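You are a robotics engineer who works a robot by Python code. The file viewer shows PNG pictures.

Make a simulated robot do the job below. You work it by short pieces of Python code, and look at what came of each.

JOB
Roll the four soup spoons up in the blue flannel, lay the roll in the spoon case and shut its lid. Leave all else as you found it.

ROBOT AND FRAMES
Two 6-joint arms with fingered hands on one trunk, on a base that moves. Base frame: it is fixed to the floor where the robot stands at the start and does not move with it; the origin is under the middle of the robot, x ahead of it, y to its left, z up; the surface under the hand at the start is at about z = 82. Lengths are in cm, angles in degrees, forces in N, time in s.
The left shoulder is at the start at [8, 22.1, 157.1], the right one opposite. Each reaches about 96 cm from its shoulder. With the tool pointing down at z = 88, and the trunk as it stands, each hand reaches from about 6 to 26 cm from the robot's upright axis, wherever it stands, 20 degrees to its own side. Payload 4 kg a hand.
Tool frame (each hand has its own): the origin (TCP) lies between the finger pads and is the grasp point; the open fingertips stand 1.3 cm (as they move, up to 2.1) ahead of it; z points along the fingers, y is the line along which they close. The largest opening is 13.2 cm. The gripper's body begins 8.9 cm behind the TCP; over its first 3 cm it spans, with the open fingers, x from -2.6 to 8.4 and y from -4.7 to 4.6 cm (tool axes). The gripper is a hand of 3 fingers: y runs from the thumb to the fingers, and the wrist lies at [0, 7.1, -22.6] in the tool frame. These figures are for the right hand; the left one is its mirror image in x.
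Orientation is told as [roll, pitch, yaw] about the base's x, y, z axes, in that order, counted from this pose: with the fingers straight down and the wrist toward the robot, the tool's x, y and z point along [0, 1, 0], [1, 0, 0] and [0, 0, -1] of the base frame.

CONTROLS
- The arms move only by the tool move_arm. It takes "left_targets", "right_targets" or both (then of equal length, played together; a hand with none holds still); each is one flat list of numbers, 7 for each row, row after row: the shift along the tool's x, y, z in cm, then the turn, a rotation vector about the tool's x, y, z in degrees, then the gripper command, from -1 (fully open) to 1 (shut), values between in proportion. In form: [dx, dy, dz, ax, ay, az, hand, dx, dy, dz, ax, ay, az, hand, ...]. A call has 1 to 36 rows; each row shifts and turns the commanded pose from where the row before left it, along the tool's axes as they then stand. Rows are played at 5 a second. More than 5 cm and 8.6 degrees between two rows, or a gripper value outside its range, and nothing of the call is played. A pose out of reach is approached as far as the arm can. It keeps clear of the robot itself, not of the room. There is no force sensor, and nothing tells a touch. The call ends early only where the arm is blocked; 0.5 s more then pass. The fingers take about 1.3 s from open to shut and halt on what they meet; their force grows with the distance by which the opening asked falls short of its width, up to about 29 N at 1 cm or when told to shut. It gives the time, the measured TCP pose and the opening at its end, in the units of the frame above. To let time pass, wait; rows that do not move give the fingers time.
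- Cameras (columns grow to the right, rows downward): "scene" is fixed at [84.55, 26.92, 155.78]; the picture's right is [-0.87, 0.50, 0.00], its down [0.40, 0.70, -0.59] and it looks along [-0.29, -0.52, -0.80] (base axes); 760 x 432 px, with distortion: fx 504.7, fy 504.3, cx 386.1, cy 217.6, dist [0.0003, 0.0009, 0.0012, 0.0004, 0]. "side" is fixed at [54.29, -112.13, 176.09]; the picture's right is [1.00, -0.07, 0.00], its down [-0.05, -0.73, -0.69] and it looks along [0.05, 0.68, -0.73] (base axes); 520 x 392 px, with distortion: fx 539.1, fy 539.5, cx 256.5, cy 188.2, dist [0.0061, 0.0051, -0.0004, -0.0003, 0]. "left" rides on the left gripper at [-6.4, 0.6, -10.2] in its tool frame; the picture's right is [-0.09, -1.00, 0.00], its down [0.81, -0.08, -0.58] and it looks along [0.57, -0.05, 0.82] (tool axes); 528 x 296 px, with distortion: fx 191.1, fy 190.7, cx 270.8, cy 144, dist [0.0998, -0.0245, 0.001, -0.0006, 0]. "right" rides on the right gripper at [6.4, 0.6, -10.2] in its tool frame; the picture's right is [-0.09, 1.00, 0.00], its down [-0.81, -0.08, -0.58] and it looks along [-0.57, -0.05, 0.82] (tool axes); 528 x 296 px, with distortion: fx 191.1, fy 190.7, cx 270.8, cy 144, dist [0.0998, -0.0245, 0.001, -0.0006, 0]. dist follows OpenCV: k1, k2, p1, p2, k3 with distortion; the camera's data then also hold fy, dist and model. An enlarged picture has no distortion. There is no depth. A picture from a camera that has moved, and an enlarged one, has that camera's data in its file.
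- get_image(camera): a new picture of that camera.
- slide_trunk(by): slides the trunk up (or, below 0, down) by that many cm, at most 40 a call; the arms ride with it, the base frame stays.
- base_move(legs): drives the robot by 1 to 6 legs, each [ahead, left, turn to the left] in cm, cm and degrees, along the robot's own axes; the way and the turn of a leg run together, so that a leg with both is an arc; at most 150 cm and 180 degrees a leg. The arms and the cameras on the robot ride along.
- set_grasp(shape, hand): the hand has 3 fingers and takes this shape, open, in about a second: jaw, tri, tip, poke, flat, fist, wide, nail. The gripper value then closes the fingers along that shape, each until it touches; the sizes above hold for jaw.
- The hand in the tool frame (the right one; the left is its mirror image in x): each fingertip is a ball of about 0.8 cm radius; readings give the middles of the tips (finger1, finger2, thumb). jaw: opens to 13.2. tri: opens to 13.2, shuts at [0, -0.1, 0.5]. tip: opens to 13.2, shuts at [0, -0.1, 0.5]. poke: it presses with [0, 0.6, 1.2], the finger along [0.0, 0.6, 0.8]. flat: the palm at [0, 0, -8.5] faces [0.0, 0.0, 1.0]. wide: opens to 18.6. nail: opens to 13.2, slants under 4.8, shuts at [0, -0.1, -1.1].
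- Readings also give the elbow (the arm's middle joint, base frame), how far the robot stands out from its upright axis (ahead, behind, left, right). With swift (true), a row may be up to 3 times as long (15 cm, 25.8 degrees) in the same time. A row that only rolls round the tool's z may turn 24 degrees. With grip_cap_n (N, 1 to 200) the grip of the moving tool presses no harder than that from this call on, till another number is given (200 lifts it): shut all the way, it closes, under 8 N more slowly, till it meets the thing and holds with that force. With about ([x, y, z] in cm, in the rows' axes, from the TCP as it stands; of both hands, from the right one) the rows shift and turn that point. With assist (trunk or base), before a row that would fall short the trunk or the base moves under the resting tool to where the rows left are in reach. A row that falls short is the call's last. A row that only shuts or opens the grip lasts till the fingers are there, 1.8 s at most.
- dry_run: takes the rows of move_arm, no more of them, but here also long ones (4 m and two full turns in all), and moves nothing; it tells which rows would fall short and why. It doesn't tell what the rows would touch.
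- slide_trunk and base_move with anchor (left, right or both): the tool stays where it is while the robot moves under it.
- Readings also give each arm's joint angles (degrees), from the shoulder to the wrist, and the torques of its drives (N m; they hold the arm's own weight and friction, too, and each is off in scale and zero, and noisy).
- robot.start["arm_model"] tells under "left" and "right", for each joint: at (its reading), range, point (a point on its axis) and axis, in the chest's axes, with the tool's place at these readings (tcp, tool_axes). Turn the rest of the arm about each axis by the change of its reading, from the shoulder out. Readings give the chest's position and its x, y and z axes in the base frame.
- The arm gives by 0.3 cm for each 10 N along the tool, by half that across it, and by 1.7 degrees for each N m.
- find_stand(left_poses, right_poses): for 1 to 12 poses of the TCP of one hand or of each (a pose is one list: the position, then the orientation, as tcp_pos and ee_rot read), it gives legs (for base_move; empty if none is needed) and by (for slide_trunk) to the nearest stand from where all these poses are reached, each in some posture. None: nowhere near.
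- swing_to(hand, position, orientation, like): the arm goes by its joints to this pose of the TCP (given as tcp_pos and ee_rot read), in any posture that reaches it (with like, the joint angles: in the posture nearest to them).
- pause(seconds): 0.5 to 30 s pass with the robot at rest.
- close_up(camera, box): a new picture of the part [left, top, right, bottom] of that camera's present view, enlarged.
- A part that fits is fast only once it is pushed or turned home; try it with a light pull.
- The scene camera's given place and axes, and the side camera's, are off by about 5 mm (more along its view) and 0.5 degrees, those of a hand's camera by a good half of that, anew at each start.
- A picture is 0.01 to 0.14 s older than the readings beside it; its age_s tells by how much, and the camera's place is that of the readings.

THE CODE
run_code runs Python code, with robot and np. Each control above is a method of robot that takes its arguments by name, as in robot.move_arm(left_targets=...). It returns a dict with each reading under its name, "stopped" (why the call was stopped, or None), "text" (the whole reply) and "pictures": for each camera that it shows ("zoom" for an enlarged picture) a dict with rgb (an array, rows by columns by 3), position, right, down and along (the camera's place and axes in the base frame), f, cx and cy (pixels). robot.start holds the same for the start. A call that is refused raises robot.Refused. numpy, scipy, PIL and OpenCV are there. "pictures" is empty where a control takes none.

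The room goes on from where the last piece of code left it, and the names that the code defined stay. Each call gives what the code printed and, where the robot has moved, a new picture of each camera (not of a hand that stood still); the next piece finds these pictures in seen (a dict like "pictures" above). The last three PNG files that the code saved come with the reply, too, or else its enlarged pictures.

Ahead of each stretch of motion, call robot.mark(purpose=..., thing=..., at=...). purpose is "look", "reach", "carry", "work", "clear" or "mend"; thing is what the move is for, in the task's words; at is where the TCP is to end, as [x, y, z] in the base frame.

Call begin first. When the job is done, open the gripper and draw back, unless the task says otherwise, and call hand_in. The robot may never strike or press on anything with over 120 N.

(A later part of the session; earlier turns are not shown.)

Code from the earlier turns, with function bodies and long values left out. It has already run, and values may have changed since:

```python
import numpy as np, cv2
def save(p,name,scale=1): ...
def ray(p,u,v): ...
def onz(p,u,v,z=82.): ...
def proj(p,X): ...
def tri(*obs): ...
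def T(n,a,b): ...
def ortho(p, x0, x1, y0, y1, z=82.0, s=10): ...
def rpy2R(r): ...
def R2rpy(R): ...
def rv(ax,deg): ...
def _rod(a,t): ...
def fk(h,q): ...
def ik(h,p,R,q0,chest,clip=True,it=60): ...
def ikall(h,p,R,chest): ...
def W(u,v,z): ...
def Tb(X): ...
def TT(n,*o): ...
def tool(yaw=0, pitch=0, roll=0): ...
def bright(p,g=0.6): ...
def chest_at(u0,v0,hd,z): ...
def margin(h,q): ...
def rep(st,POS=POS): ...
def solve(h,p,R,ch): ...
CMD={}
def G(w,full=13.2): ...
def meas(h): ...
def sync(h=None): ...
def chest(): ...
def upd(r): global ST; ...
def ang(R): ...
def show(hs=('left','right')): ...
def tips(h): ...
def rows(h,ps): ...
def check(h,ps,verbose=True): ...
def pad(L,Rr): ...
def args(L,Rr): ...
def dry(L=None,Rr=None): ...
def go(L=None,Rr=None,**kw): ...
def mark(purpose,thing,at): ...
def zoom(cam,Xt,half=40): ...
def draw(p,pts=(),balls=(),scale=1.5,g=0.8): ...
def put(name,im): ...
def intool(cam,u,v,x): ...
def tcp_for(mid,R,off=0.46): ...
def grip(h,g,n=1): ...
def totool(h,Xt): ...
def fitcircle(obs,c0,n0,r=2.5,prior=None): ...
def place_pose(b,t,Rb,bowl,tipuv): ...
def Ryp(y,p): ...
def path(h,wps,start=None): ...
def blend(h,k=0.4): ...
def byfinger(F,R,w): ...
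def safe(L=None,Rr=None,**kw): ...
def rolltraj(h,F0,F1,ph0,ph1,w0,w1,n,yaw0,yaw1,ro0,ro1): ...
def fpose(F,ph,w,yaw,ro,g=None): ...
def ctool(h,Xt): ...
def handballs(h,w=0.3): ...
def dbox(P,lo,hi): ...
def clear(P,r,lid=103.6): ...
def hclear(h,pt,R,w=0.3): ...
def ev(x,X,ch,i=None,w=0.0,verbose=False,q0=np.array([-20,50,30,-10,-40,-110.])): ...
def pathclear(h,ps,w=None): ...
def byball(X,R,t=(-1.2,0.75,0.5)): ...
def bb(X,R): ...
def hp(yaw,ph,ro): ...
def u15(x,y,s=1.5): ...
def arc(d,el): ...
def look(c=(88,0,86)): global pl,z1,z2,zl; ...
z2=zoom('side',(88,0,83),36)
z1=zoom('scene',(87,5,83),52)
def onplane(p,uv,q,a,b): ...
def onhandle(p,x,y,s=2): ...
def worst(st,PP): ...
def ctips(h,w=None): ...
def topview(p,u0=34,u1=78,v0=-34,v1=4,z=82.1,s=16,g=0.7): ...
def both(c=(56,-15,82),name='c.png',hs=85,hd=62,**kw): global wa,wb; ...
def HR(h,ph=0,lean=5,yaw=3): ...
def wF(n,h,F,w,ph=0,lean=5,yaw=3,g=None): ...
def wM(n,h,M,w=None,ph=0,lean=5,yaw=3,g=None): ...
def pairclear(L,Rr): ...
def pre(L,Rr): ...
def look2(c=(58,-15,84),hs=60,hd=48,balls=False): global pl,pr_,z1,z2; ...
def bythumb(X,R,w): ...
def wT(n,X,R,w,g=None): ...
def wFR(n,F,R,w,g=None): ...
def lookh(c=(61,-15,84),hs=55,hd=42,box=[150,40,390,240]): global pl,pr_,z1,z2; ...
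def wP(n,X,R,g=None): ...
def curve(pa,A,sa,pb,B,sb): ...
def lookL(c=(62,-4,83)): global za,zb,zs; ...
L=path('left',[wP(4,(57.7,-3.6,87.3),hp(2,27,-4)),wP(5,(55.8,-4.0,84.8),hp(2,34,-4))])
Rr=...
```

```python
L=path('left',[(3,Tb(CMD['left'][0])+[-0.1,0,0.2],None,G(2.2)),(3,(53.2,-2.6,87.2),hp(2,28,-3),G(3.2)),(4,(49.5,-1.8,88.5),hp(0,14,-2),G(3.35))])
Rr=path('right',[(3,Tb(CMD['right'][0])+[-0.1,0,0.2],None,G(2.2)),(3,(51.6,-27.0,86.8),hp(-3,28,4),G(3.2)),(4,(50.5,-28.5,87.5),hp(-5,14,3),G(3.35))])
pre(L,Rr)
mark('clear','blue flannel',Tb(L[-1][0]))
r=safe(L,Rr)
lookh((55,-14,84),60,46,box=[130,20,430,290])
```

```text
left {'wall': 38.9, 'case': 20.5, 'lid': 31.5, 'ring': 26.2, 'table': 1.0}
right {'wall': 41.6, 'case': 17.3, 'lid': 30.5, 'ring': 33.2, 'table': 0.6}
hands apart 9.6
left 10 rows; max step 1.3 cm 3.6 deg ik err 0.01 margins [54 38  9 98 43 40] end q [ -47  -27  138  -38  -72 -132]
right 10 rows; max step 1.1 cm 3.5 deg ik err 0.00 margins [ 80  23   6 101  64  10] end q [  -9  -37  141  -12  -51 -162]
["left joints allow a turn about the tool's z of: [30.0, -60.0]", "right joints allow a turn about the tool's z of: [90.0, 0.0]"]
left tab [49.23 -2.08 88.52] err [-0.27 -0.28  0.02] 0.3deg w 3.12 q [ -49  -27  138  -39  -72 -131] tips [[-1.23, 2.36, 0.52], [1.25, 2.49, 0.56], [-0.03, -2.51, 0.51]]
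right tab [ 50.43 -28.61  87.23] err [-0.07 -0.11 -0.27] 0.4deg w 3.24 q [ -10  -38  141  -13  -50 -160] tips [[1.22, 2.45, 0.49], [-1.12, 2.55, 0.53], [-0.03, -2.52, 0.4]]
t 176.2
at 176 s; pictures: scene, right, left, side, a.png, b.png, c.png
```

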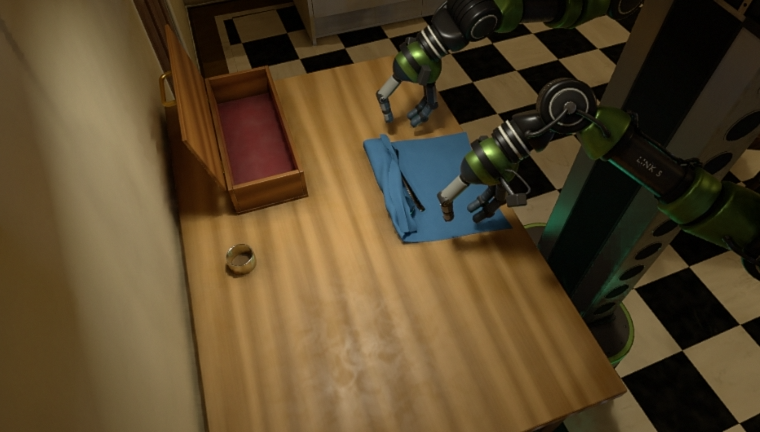

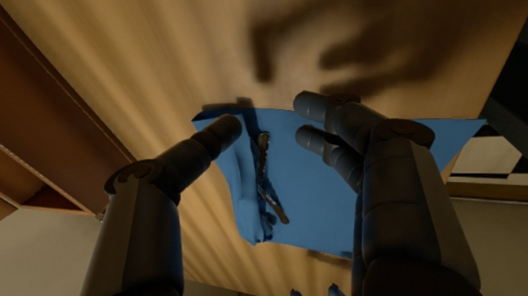

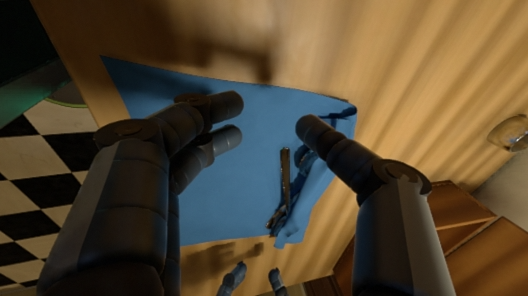

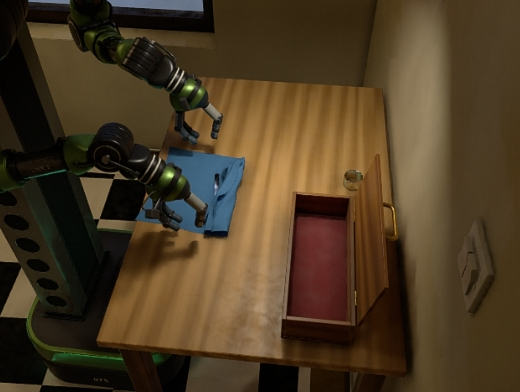

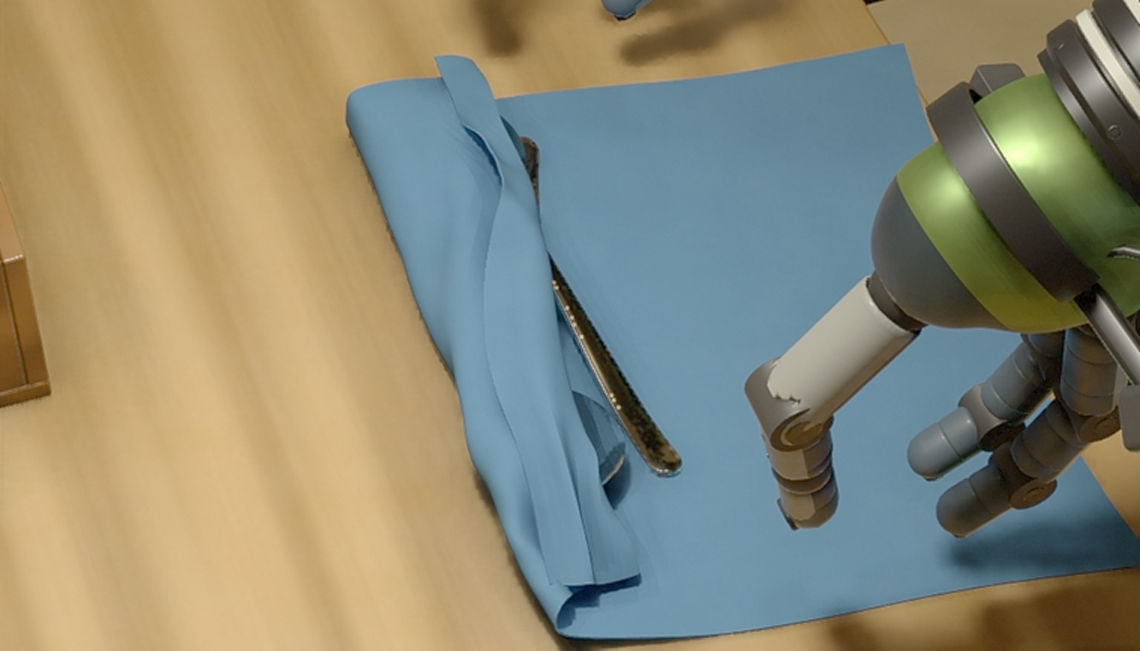

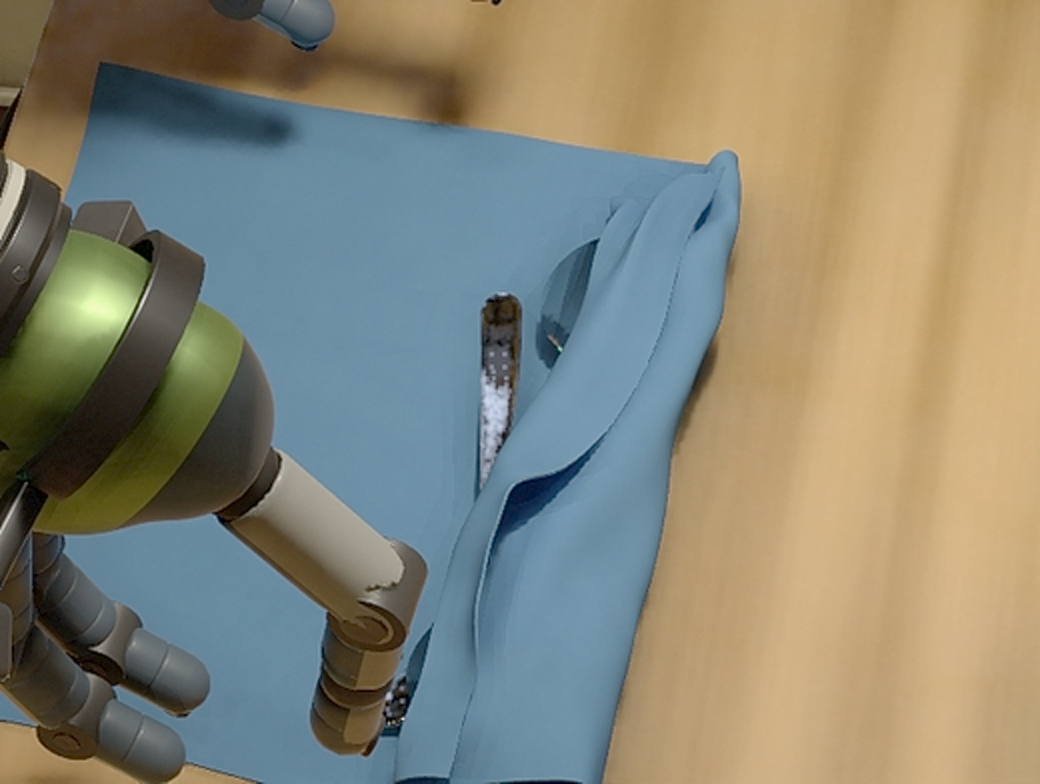

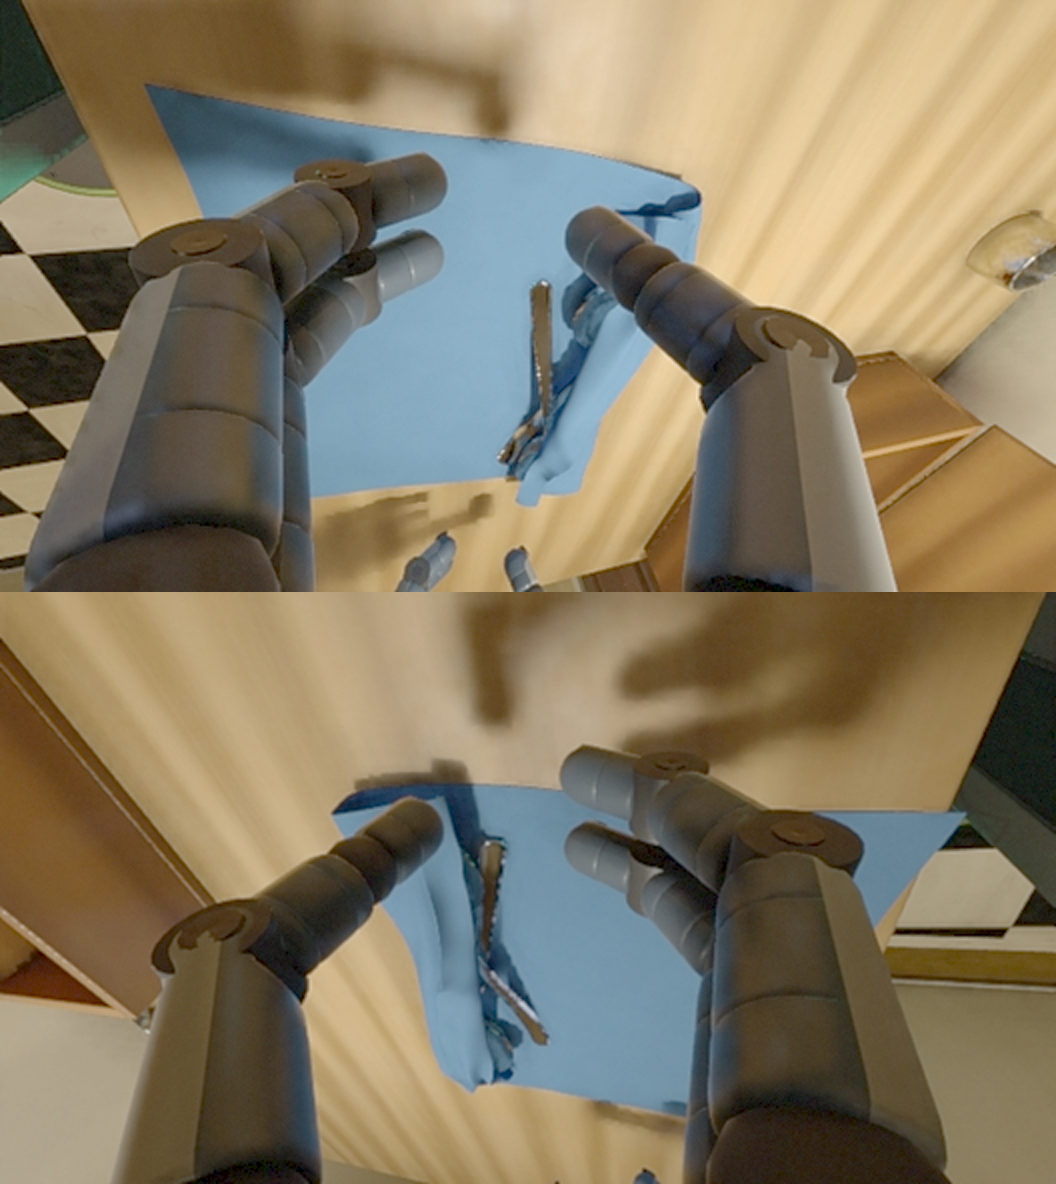

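```python
wa=zoom('scene',(56,-15,83),52);wb=zoom('side',(56,-15,83),50)
put('a.png',draw(wa,g=0.7));put('b.png',draw(wb,scale=2,g=0.7))
both(c=(50,-15,82),hs=85,hd=66,u0=34,u1=66,v0=-31,v1=3,s=19)
wa=zoom('scene',(56,-15,83),52);wb=zoom('side',(56,-15,83),50)
put('a.png',draw(wa,g=0.7));put('b.png',draw(wb,scale=2,g=0.7))
```

```text
at 176 s; pictures: c.png, a.png, b.png
```

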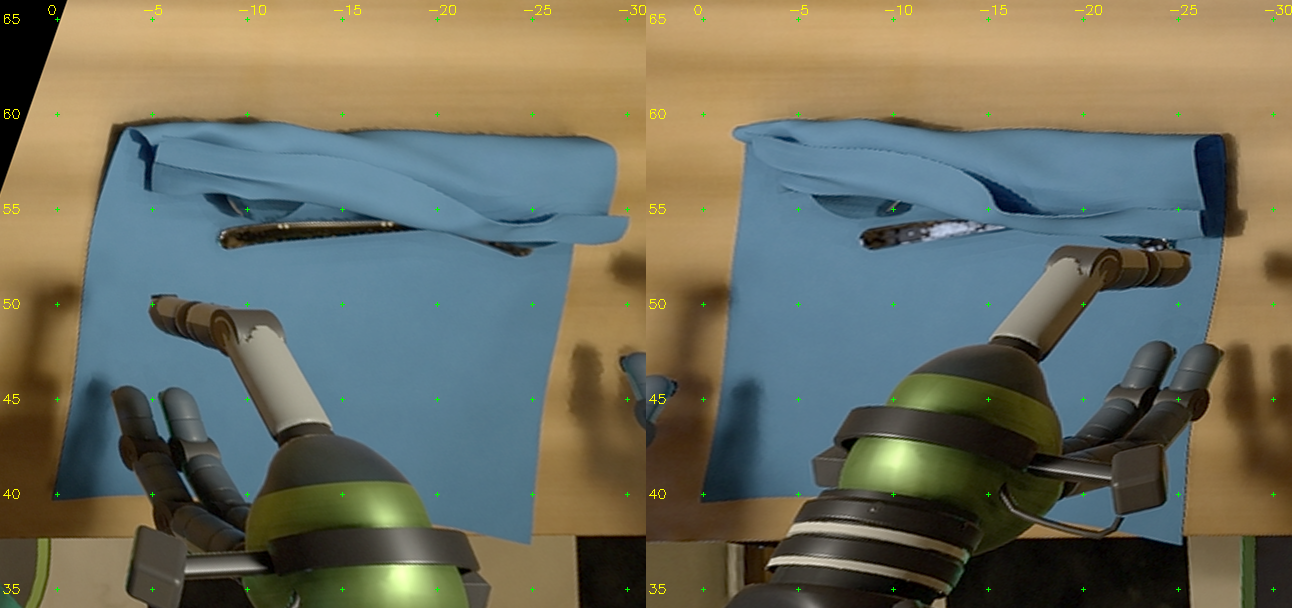

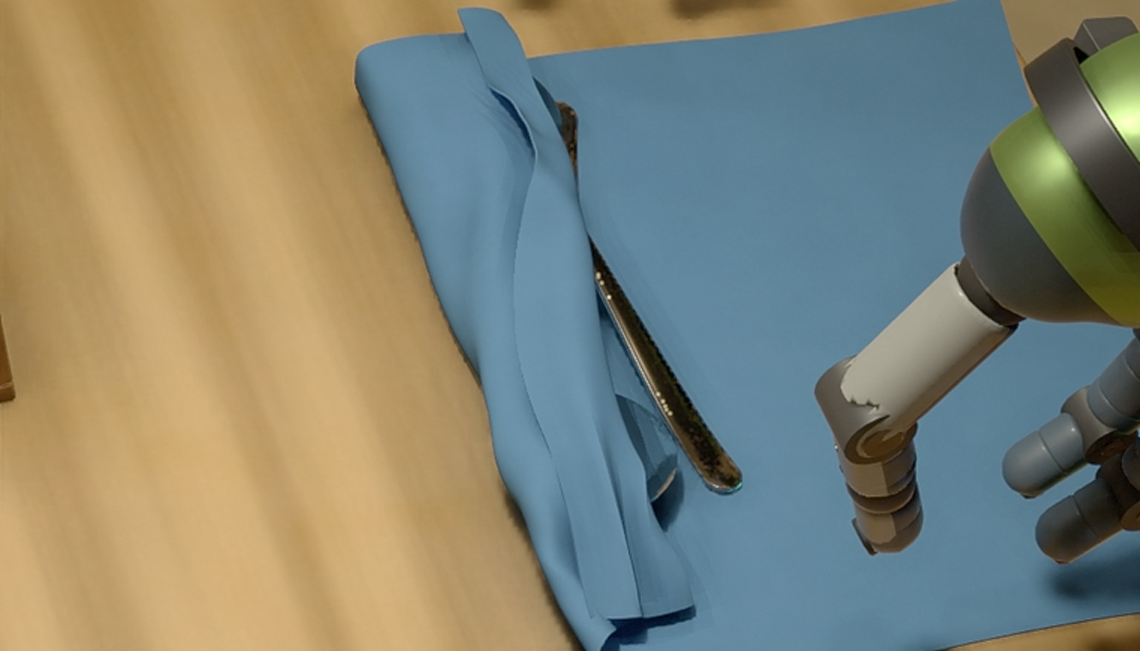

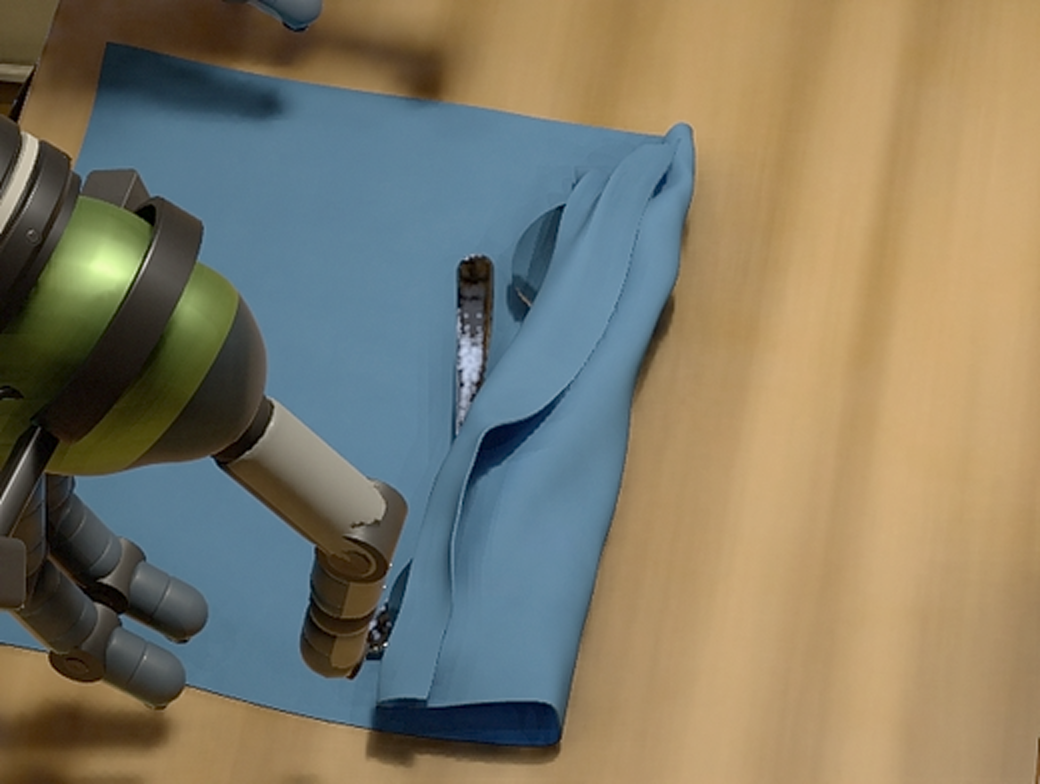

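```python
print('L corner',Tb(onz(wb,*u15(107,43,2),82.15)),[np.round(Tb(onz(wb,*u15(*q,2),82.15)),1) for q in [(200,62),(300,86),(420,97),(95,105),(78,160)]])
print('R',[np.round(Tb(onz(z1,*u15(*q),82.15)),1) for q in [(903,45),(800,62),(720,78),(620,88),(915,85),(928,125)]])
RL=hp(-9,0,0);RR=hp(-3.5,0,0)
for z in (141,144,147):
    ch=chest_at(15.9,-8.9,0,z)
    print(z,[ (solve(h,W(*p),R,ch)[0].round().astype(int).tolist()) for h,p,R in (('left',(43,-1,83.3),RL),('right',(41,-24.7,83.3),RR),('left',(48,-2,95),RL),('right',(47,-25.5,95),RR),('left',(66,-4,85),hp(-5,-20,0)),('right',(65,-27.5,85),hp(-8,-5,0)))])
```

```text
L corner [39.62  0.   82.15] [array([42.9, -0.6, 82.2]), array([46.4, -1.3, 82.2]), array([50.4, -1.4, 82.2]), array([39.9, -3. , 82.2]), array([40. , -5.6, 82.2])]
R [array([ 37.4, -24.7,  82.2]), array([ 41.5, -25.2,  82.2]), array([ 44.7, -25.4,  82.2]), array([ 48.5, -26.1,  82.2]), array([ 37.9, -22.6,  82.2]), array([ 38.3, -20.5,  82.2])]
141 [[-48, -32, 126, -27, -64, -136], [-34, -42, 130, -28, -58, -134], [-40, -21, 139, -19, -83, -153], [-20, -30, 145, -15, -78, -158], [-22, 13, 89, -6, -83, -163], [-7, -3, 107, -9, -70, -165]]
144 [[-48, -32, 121, -28, -59, -134], [-34, -41, 125, -29, -54, -131], [-40, -23, 135, -20, -78, -151], [-21, -32, 141, -16, -72, -156], [-22, 13, 84, -6, -78, -163], [-7, -3, 102, -9, -65, -164]]
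147 [[-48, -31, 115, -29, -55, -131], [-34, -40, 119, -31, -51, -128], [-40, -24, 131, -20, -72, -149], [-21, -33, 136, -16, -67, -154], [-22, 13, 79, -6, -73, -162], [-7, -3, 97, -10, -60, -163]]
at 176 s; pictures: none, as the robot has not moved
```

```python
mark('reach','blue flannel',(43,-1,85.3))
upd(robot.slide_trunk(by=9,anchor='both'));show();print(Tb(chest()[0]))
for h in ('left','right'):
    p,R=meas(h);print(h,Tb(p-CMD[h][0]))
```

```text
left tab [49.3  -1.9  88.34] err [-0.2  -0.1  -0.16] 0.3deg w 3.12 q [ -49  -29  124  -44  -60 -120] tips [[-1.23, 2.36, 0.52], [1.25, 2.49, 0.56], [-0.03, -2.51, 0.51]]
right tab [ 50.46 -28.62  87.23] err [-0.04 -0.12 -0.27] 0.5deg w 3.23 q [ -10  -38  126  -17  -36 -155] tips [[1.22, 2.45, 0.49], [-1.12, 2.55, 0.53], [-0.03, -2.52, 0.4]]
t 178.2
[ 16.18  -8.64 144.05]
left [-0.2  -0.1  -0.16]
right [-0.04 -0.12 -0.27]
at 178 s; pictures: scene, side
```

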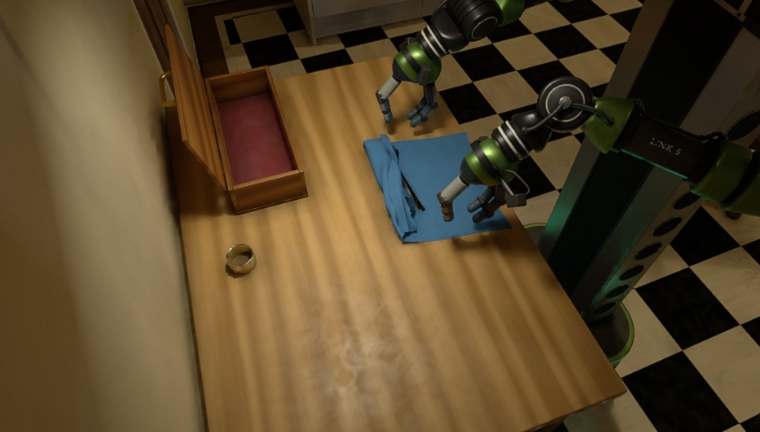

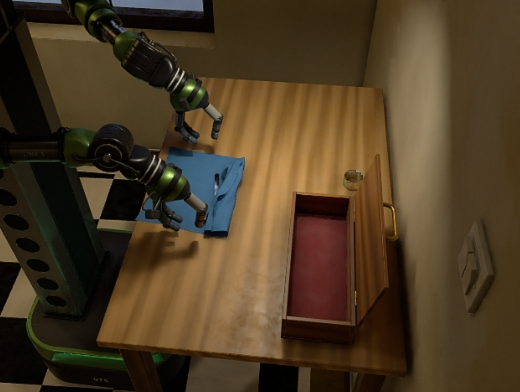

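```python
RL=hp(-10,-1,0);RR=hp(-4,-1,0)
TL=np.array([45.35,-1.75,82.74]);TRr=np.array([43.4,-24.7,82.88])
def pinch(h,T,R,n0):
    a=path(h,[wT(n0,T+[0.4,0,2.2],R,3.2),wT(3,T,R,3.2),(1,None,None,None),wT(6,T+[-0.3,0,0],R,0.2),wT(1,T+[-0.4,0,0.05],R,-0.3,1.0)])
    return a
L=pinch('left',TL,RL,5);Rr=pinch('right',TRr,RR,5)
L+=path('left',[(3,Tb(L[-1][0])+[0.6,0,1.9],None,None)],start=L[-1]);Rr+=path('right',[(3,Tb(Rr[-1][0])+[0.6,0,1.9],None,None)],start=Rr[-1])
pre(L,Rr)
mark('reach','blue flannel',Tb(L[-4][0]))
r=safe(L,Rr,grip_cap_n=20)
lookh((48,-13,84),70,55,box=[150,40,390,240])
```

```text
left {'wall': 43.2, 'case': 25.4, 'lid': 36.4, 'ring': 32.0, 'table': -0.2}
right {'wall': 42.8, 'case': 18.6, 'lid': 31.7, 'ring': 36.2, 'table': -0.0}
hands apart 11.4
left 19 rows; max step 1.8 cm 3.7 deg ik err 0.01 margins [ 59  35  22 126  52  31] end q [ -44  -28  122  -24  -62 -141]
right 19 rows; max step 2.7 cm 3.1 deg ik err 0.01 margins [ 75  25  18 137  58  18] end q [ -27  -38  127  -23  -57 -142]
["left joints allow a turn about the tool's z of: [20.0, -80.0]", "right joints allow a turn about the tool's z of: [80.0, -10.0]"]
left tab [44.61 -1.86 85.03] err [-0.23 -0.23 -0.07] 0.4deg w 0.31 q [ -45  -28  122  -24  -62 -140] tips [[-1.2, 0.24, 0.22], [1.23, 0.73, 0.44], [0.03, -0.28, -0.04]]
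right tab [ 42.94 -24.81  84.92] err [ 0.06 -0.16 -0.32] 0.4deg w 0.43 q [ -28  -38  127  -24  -56 -140] tips [[1.11, 0.53, 0.27], [-1.2, 0.64, 0.32], [-0.07, -0.39, -0.01]]
t 182.9
at 183 s; pictures: scene, right, left, side, a.png, b.png, c.png
```

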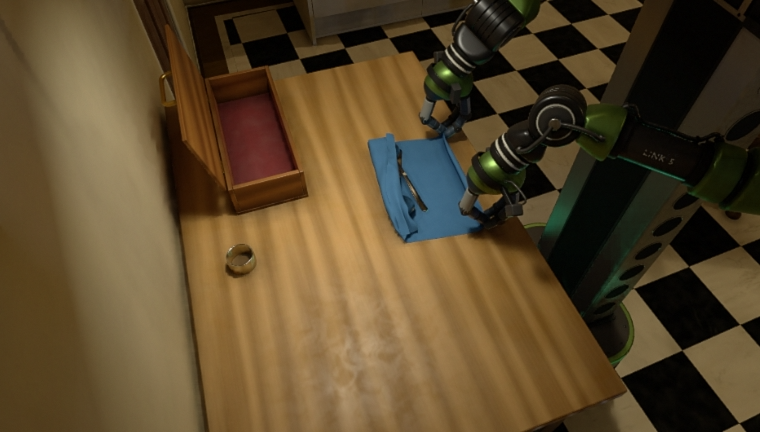

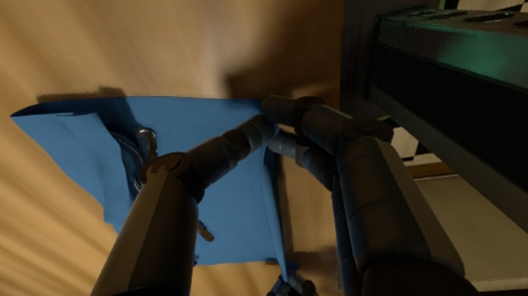

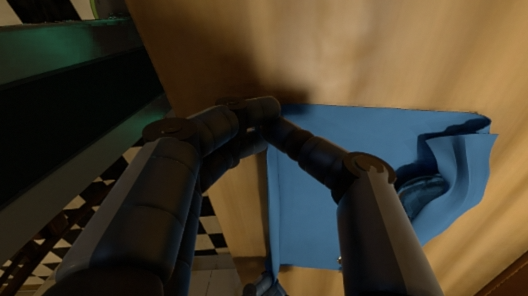

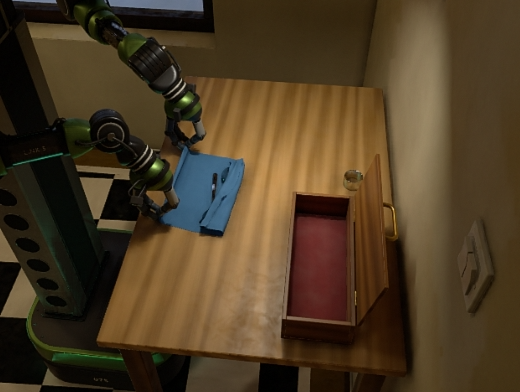

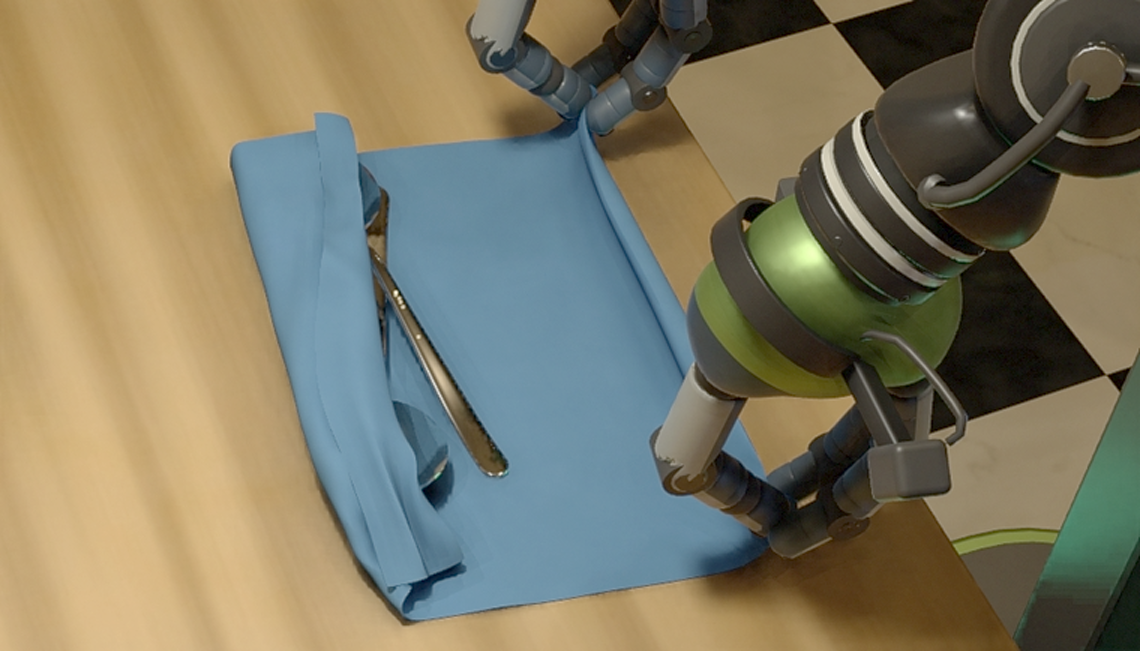

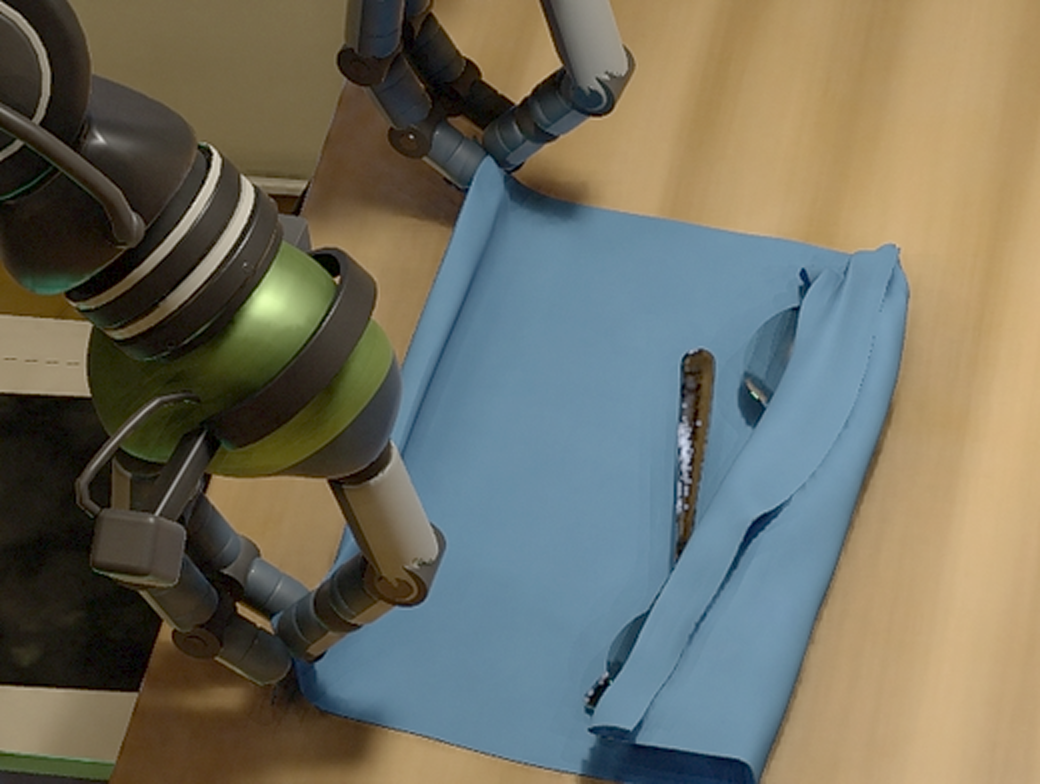

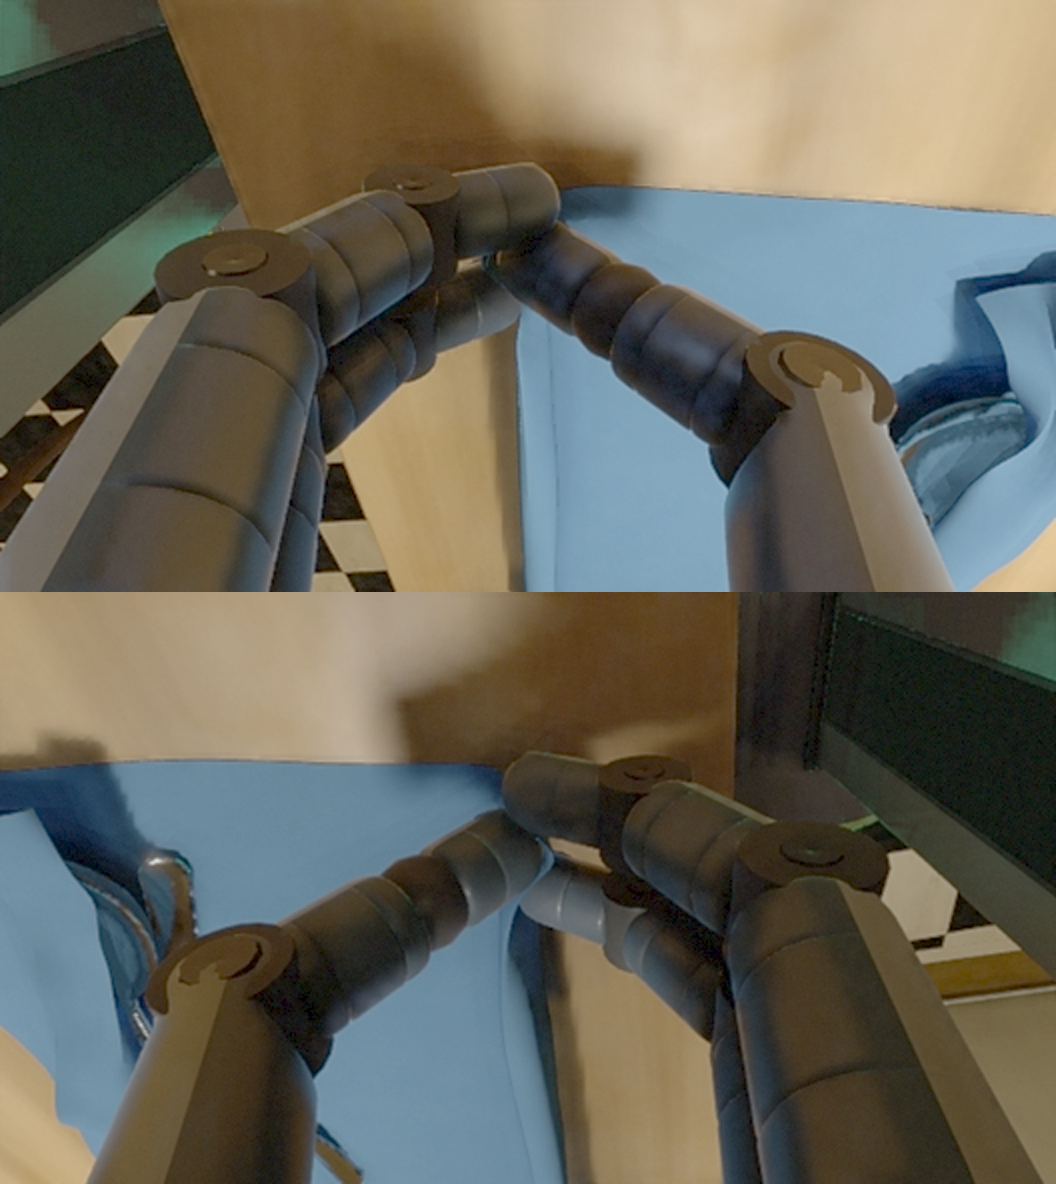

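```python
print('far side',[np.round(Tb(onz(z2,*u15(*q,2),83.2)),1) for q in [(908,300),(888,420),(850,530),(815,630),(780,725),(757,775)]])
print('far side sc',[np.round(Tb(onz(z1,*u15(*q),83.2)),1) for q in [(232,170),(255,260),(290,370),(318,470),(360,560),(400,600)]])
TT('D tip',(z1,*u15(497,474)),(z2,*u15(698,352,2)))
TT('C tip',(z1,*u15(383,193)),(z2,*u15(594,710,2)))
print('near rims',Tb(onz(z2,*u15(743,375,2),82.9)),Tb(onz(z2,*u15(608,660,2),83.0)))
TT('flap corner R',(z1,*u15(316,114)),(z2,*u15(634,732,2)))
print('edges',[np.round(Tb(onz(z1,*u15(*q),82.15)),1) for q in [(370,151),(450,143),(520,136),(420,620),(550,598),(700,575)]])
print(tips('left'),tips('right'))
```

```text
far side [array([59.9, -6. , 83.2]), array([ 60. , -11.8,  83.2]), array([ 59.5, -16.9,  83.2]), array([ 59. , -21.3,  83.2]), array([ 58.5, -25.3,  83.2]), array([ 58.1, -27.4,  83.2])]
far side sc [array([ 58.1, -26.7,  83.2]), array([ 58.8, -21.4,  83.2]), array([ 59.3, -15.3,  83.2]), array([ 59.9, -10.2,  83.2]), array([59.9, -5.6, 83.2]), array([59.1, -3.4, 83.2])]
D tip base [ 50.55 -18.01  82.16] table [53.   -8.4  82.16] [0.07, 0.07]
C tip base [ 46.79 -33.55  81.99] table [ 52.16 -24.37  81.99] [0.16, 0.16]
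near rims [ 54.8  -10.01  82.9 ] [ 52.61 -23.16  83.  ]
flap corner R base [ 48.25 -36.79  84.7 ] table [ 54.2  -27.29  84.7 ] [0.12, 0.12]
edges [array([ 51.7, -26.8,  82.2]), array([ 48.2, -26.1,  82.2]), array([ 45.1, -25.5,  82.2]), array([58.4, -2.9, 82.2]), array([53.4, -2.2, 82.2]), array([47.5, -1.3, 82.2])]
[[44.57 -0.63 84.82]
 [43.68 -2.94 84.61]
 [44.88 -1.93 85.06]] [[ 42.32 -25.87  84.65]
 [ 42.38 -23.56  84.62]
 [ 43.33 -24.76  84.92]]
at 183 s; pictures: none, as the robot has not moved
```

```python
L=path('left',[wP(4,(47.6,-2.6,89.6),hp(-9,-3,0)),wP(5,(54.0,-3.7,93.4),hp(-8,-8,0))])
Rr=path('right',[wP(4,(45.6,-25.1,89.6),hp(-6,-3,0)),wP(5,(52.0,-26.2,93.4),hp(-9,-8,0))])
pre(L,Rr)
mark('work','blue flannel',Tb(L[-1][0]))
r=safe(L,Rr)
lookh((54,-14,86),70,55,box=[130,40,410,290])
```

```text
left {'wall': 35.5, 'case': 20.5, 'lid': 30.5, 'ring': 27.4, 'table': 2.7}
right {'wall': 37.6, 'case': 16.7, 'lid': 29.0, 'ring': 33.9, 'table': 2.8}
hands apart 10.1
left 9 rows; max step 1.8 cm 1.0 deg ik err 0.00 margins [ 64  39  20 141  30  14] end q [ -32   -8  123  -13  -85 -158]
right 9 rows; max step 1.8 cm 1.2 deg ik err 0.00 margins [ 81  29  13 142  32  11] end q [ -12  -18  131  -11  -83 -161]
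["left joints allow a turn about the tool's z of: [10.0, -60.0]", "right joints allow a turn about the tool's z of: [60.0, -10.0]"]
left tab [54.06 -3.69 93.83] err [-0.01  0.02 -0.07] 0.4deg w 0.29 q [ -32   -9  123  -13  -85 -158] tips [[-1.2, 0.24, 0.22], [1.23, 0.73, 0.44], [0.03, -0.28, -0.04]]
right tab [ 52.02 -26.35  93.66] err [-0.05 -0.14 -0.24] 0.3deg w 0.39 q [ -12  -19  131  -11  -82 -160] tips [[1.11, 0.53, 0.27], [-1.17, 0.44, 0.25], [-0.07, -0.39, -0.01]]
t 186.2
at 186 s; pictures: scene, right, left, side, a.png, b.png, c.png
```

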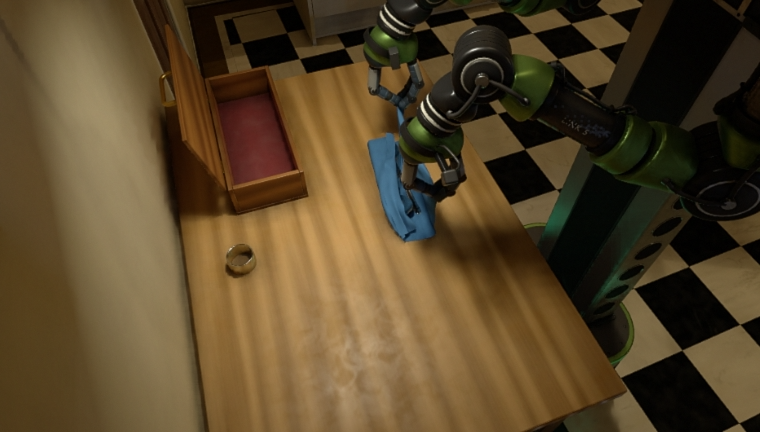

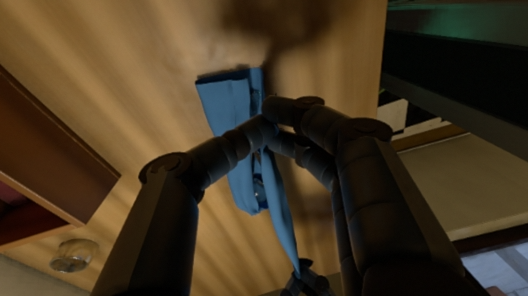

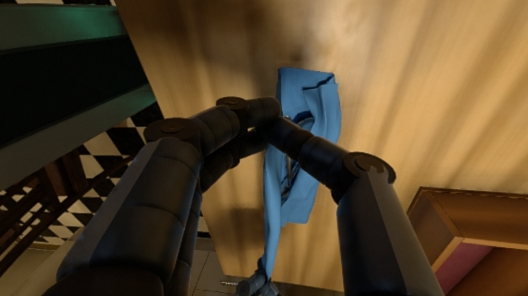

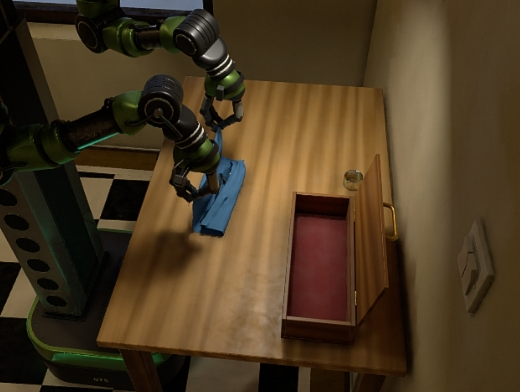

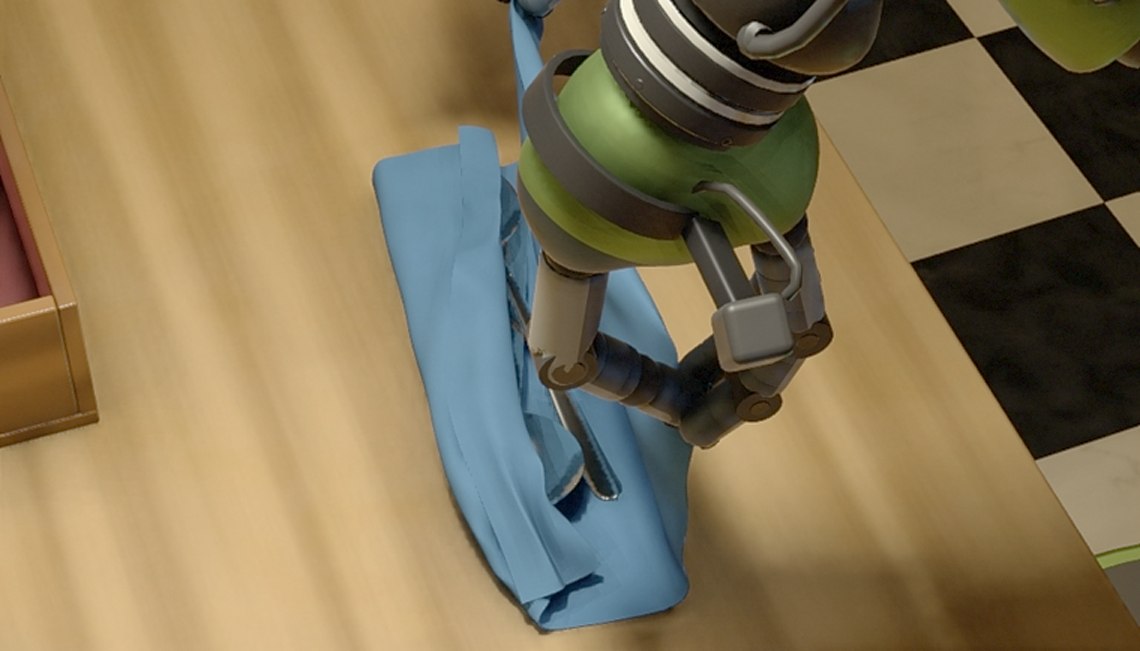

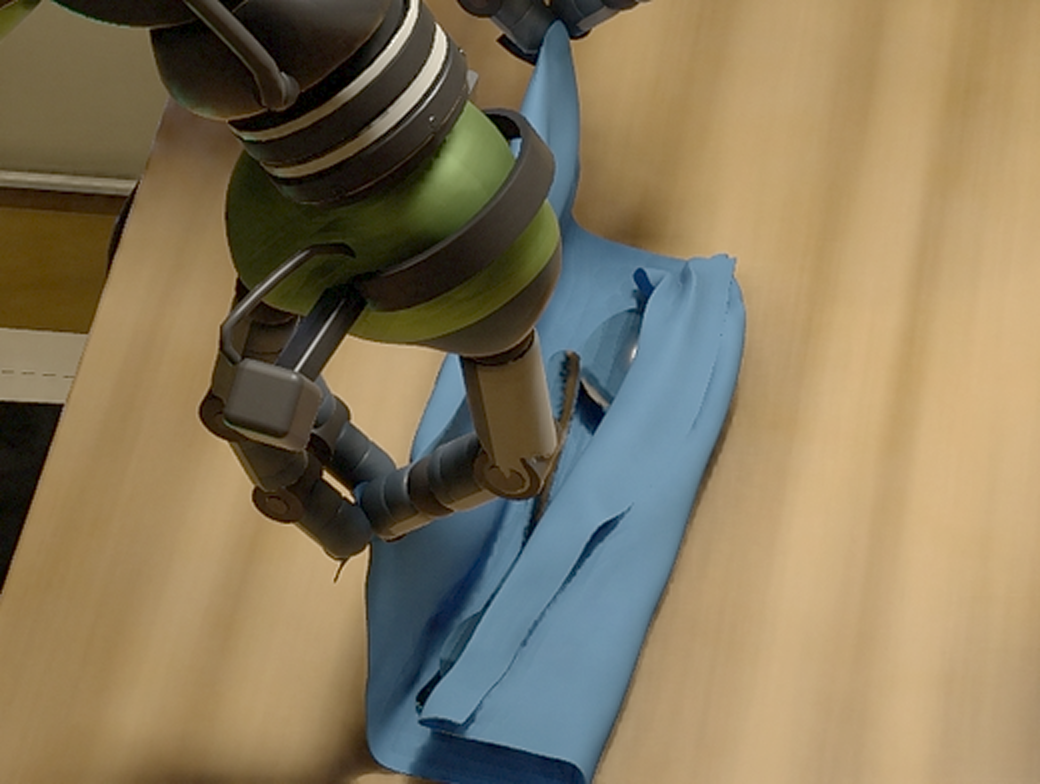

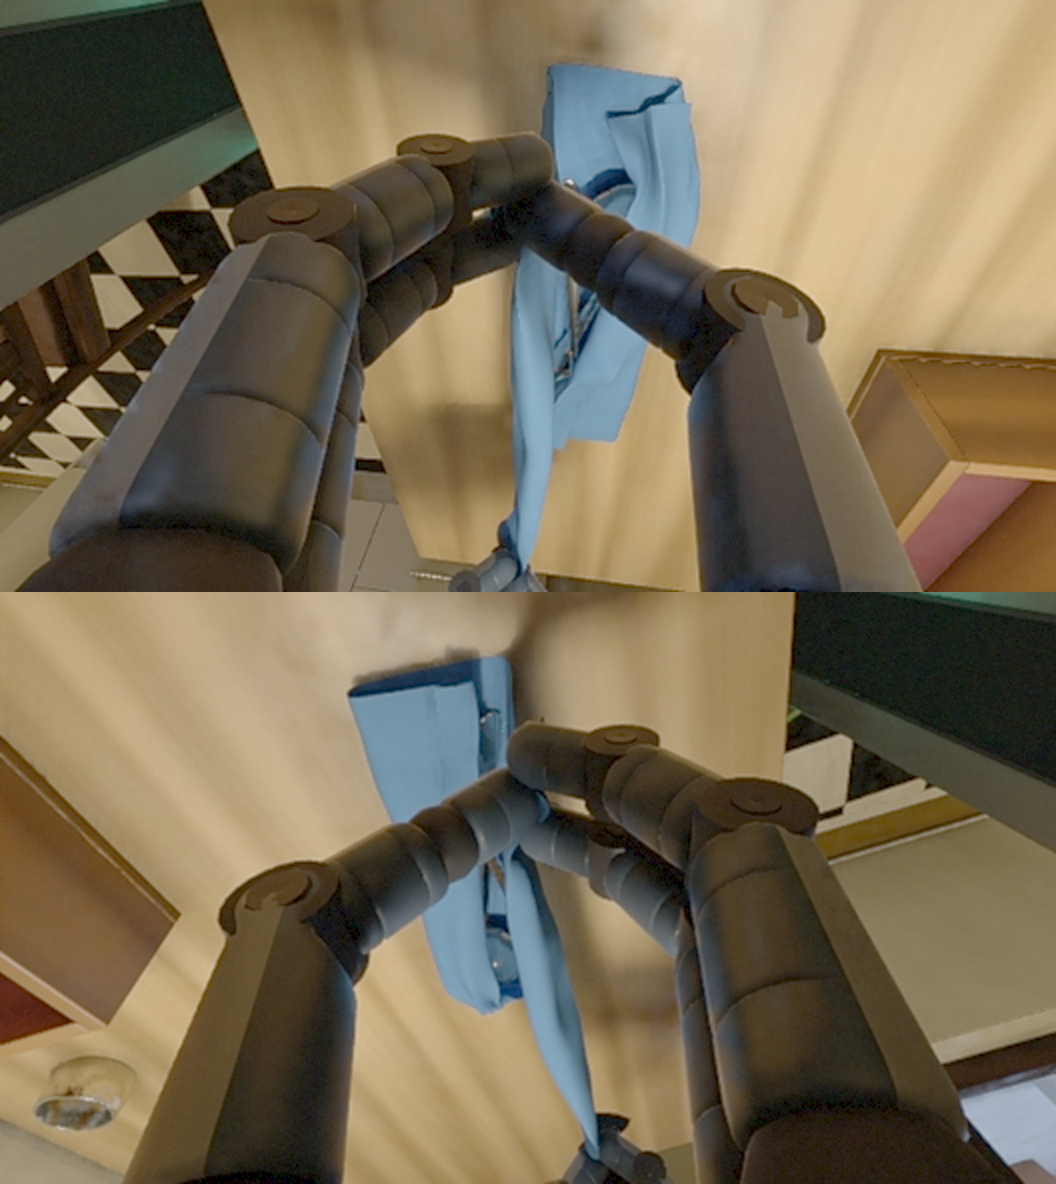

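```python
print('folds',Tb(onz(z2,*u15(574,222,2),82.4)),Tb(onz(z2,*u15(372,758,2),82.4)),Tb(onz(z1,*u15(685,600),82.4)))
L=path('left',[wP(2,(56.2,-4.1,95.0),hp(-8,-10,0)),wP(4,(62.8,-4.9,92.8),hp(-8,-16,0)),wP(3,(66.0,-5.3,88.4),hp(-8,-20,0)),wP(3,(66.7,-5.4,84.6),hp(-8,-20,0))])
Rr=path('right',[wP(2,(54.0,-26.6,95.1),hp(-10,-10,0)),wP(4,(60.7,-27.3,92.7),hp(-12,-15,1)),wP(3,(63.6,-27.7,88.4),hp(-12,-18,2)),wP(3,(64.1,-27.8,84.7),hp(-12,-18,2))])
pre(L,Rr)
mark('work','blue flannel',Tb(L[-1][0]))
r=safe(L,Rr)
lookh((59,-15,84),60,48,box=[130,40,410,290])
```

```text
folds [53.53 -1.97 82.4 ] [ 51.19 -26.85  82.4 ] [53.54 -2.7  82.4 ]
left {'wall': 20.5, 'case': 9.7, 'lid': 15.1, 'ring': 11.1, 'table': 1.6}
right {'wall': 23.6, 'case': 1.9, 'lid': 13.4, 'ring': 23.2, 'table': 1.7}
hands apart 10.1
left 12 rows; max step 2.0 cm 1.5 deg ik err 0.01 margins [ 76  60  25 152  25   7] end q [ -23   15   80   -5  -77 -164]
right 12 rows; max step 2.0 cm 1.4 deg ik err 0.01 margins [ 96  50  16 154  25   7] end q [  -3    4   95   -4  -78 -165]
["left joints allow a turn about the tool's z of: [0.0, -90.0]", "right joints allow a turn about the tool's z of: [80.0, 0.0]"]
left tab [66.82 -5.6  84.94] err [-0.05 -0.18 -0.13] 0.4deg w 0.29 q [ -24   15   82   -6  -77 -164] tips [[-1.2, 0.24, 0.22], [1.23, 0.73, 0.44], [0.03, -0.28, -0.04]]
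right tab [ 64.2 -28.   84.8] err [-0.05 -0.15 -0.38] 0.2deg w 0.39 q [  -3    3   97   -4  -77 -164] tips [[1.11, 0.53, 0.27], [-1.17, 0.44, 0.25], [-0.07, -0.39, -0.01]]
t 189.3
at 189 s; pictures: scene, right, left, side, a.png, b.png, c.png
```

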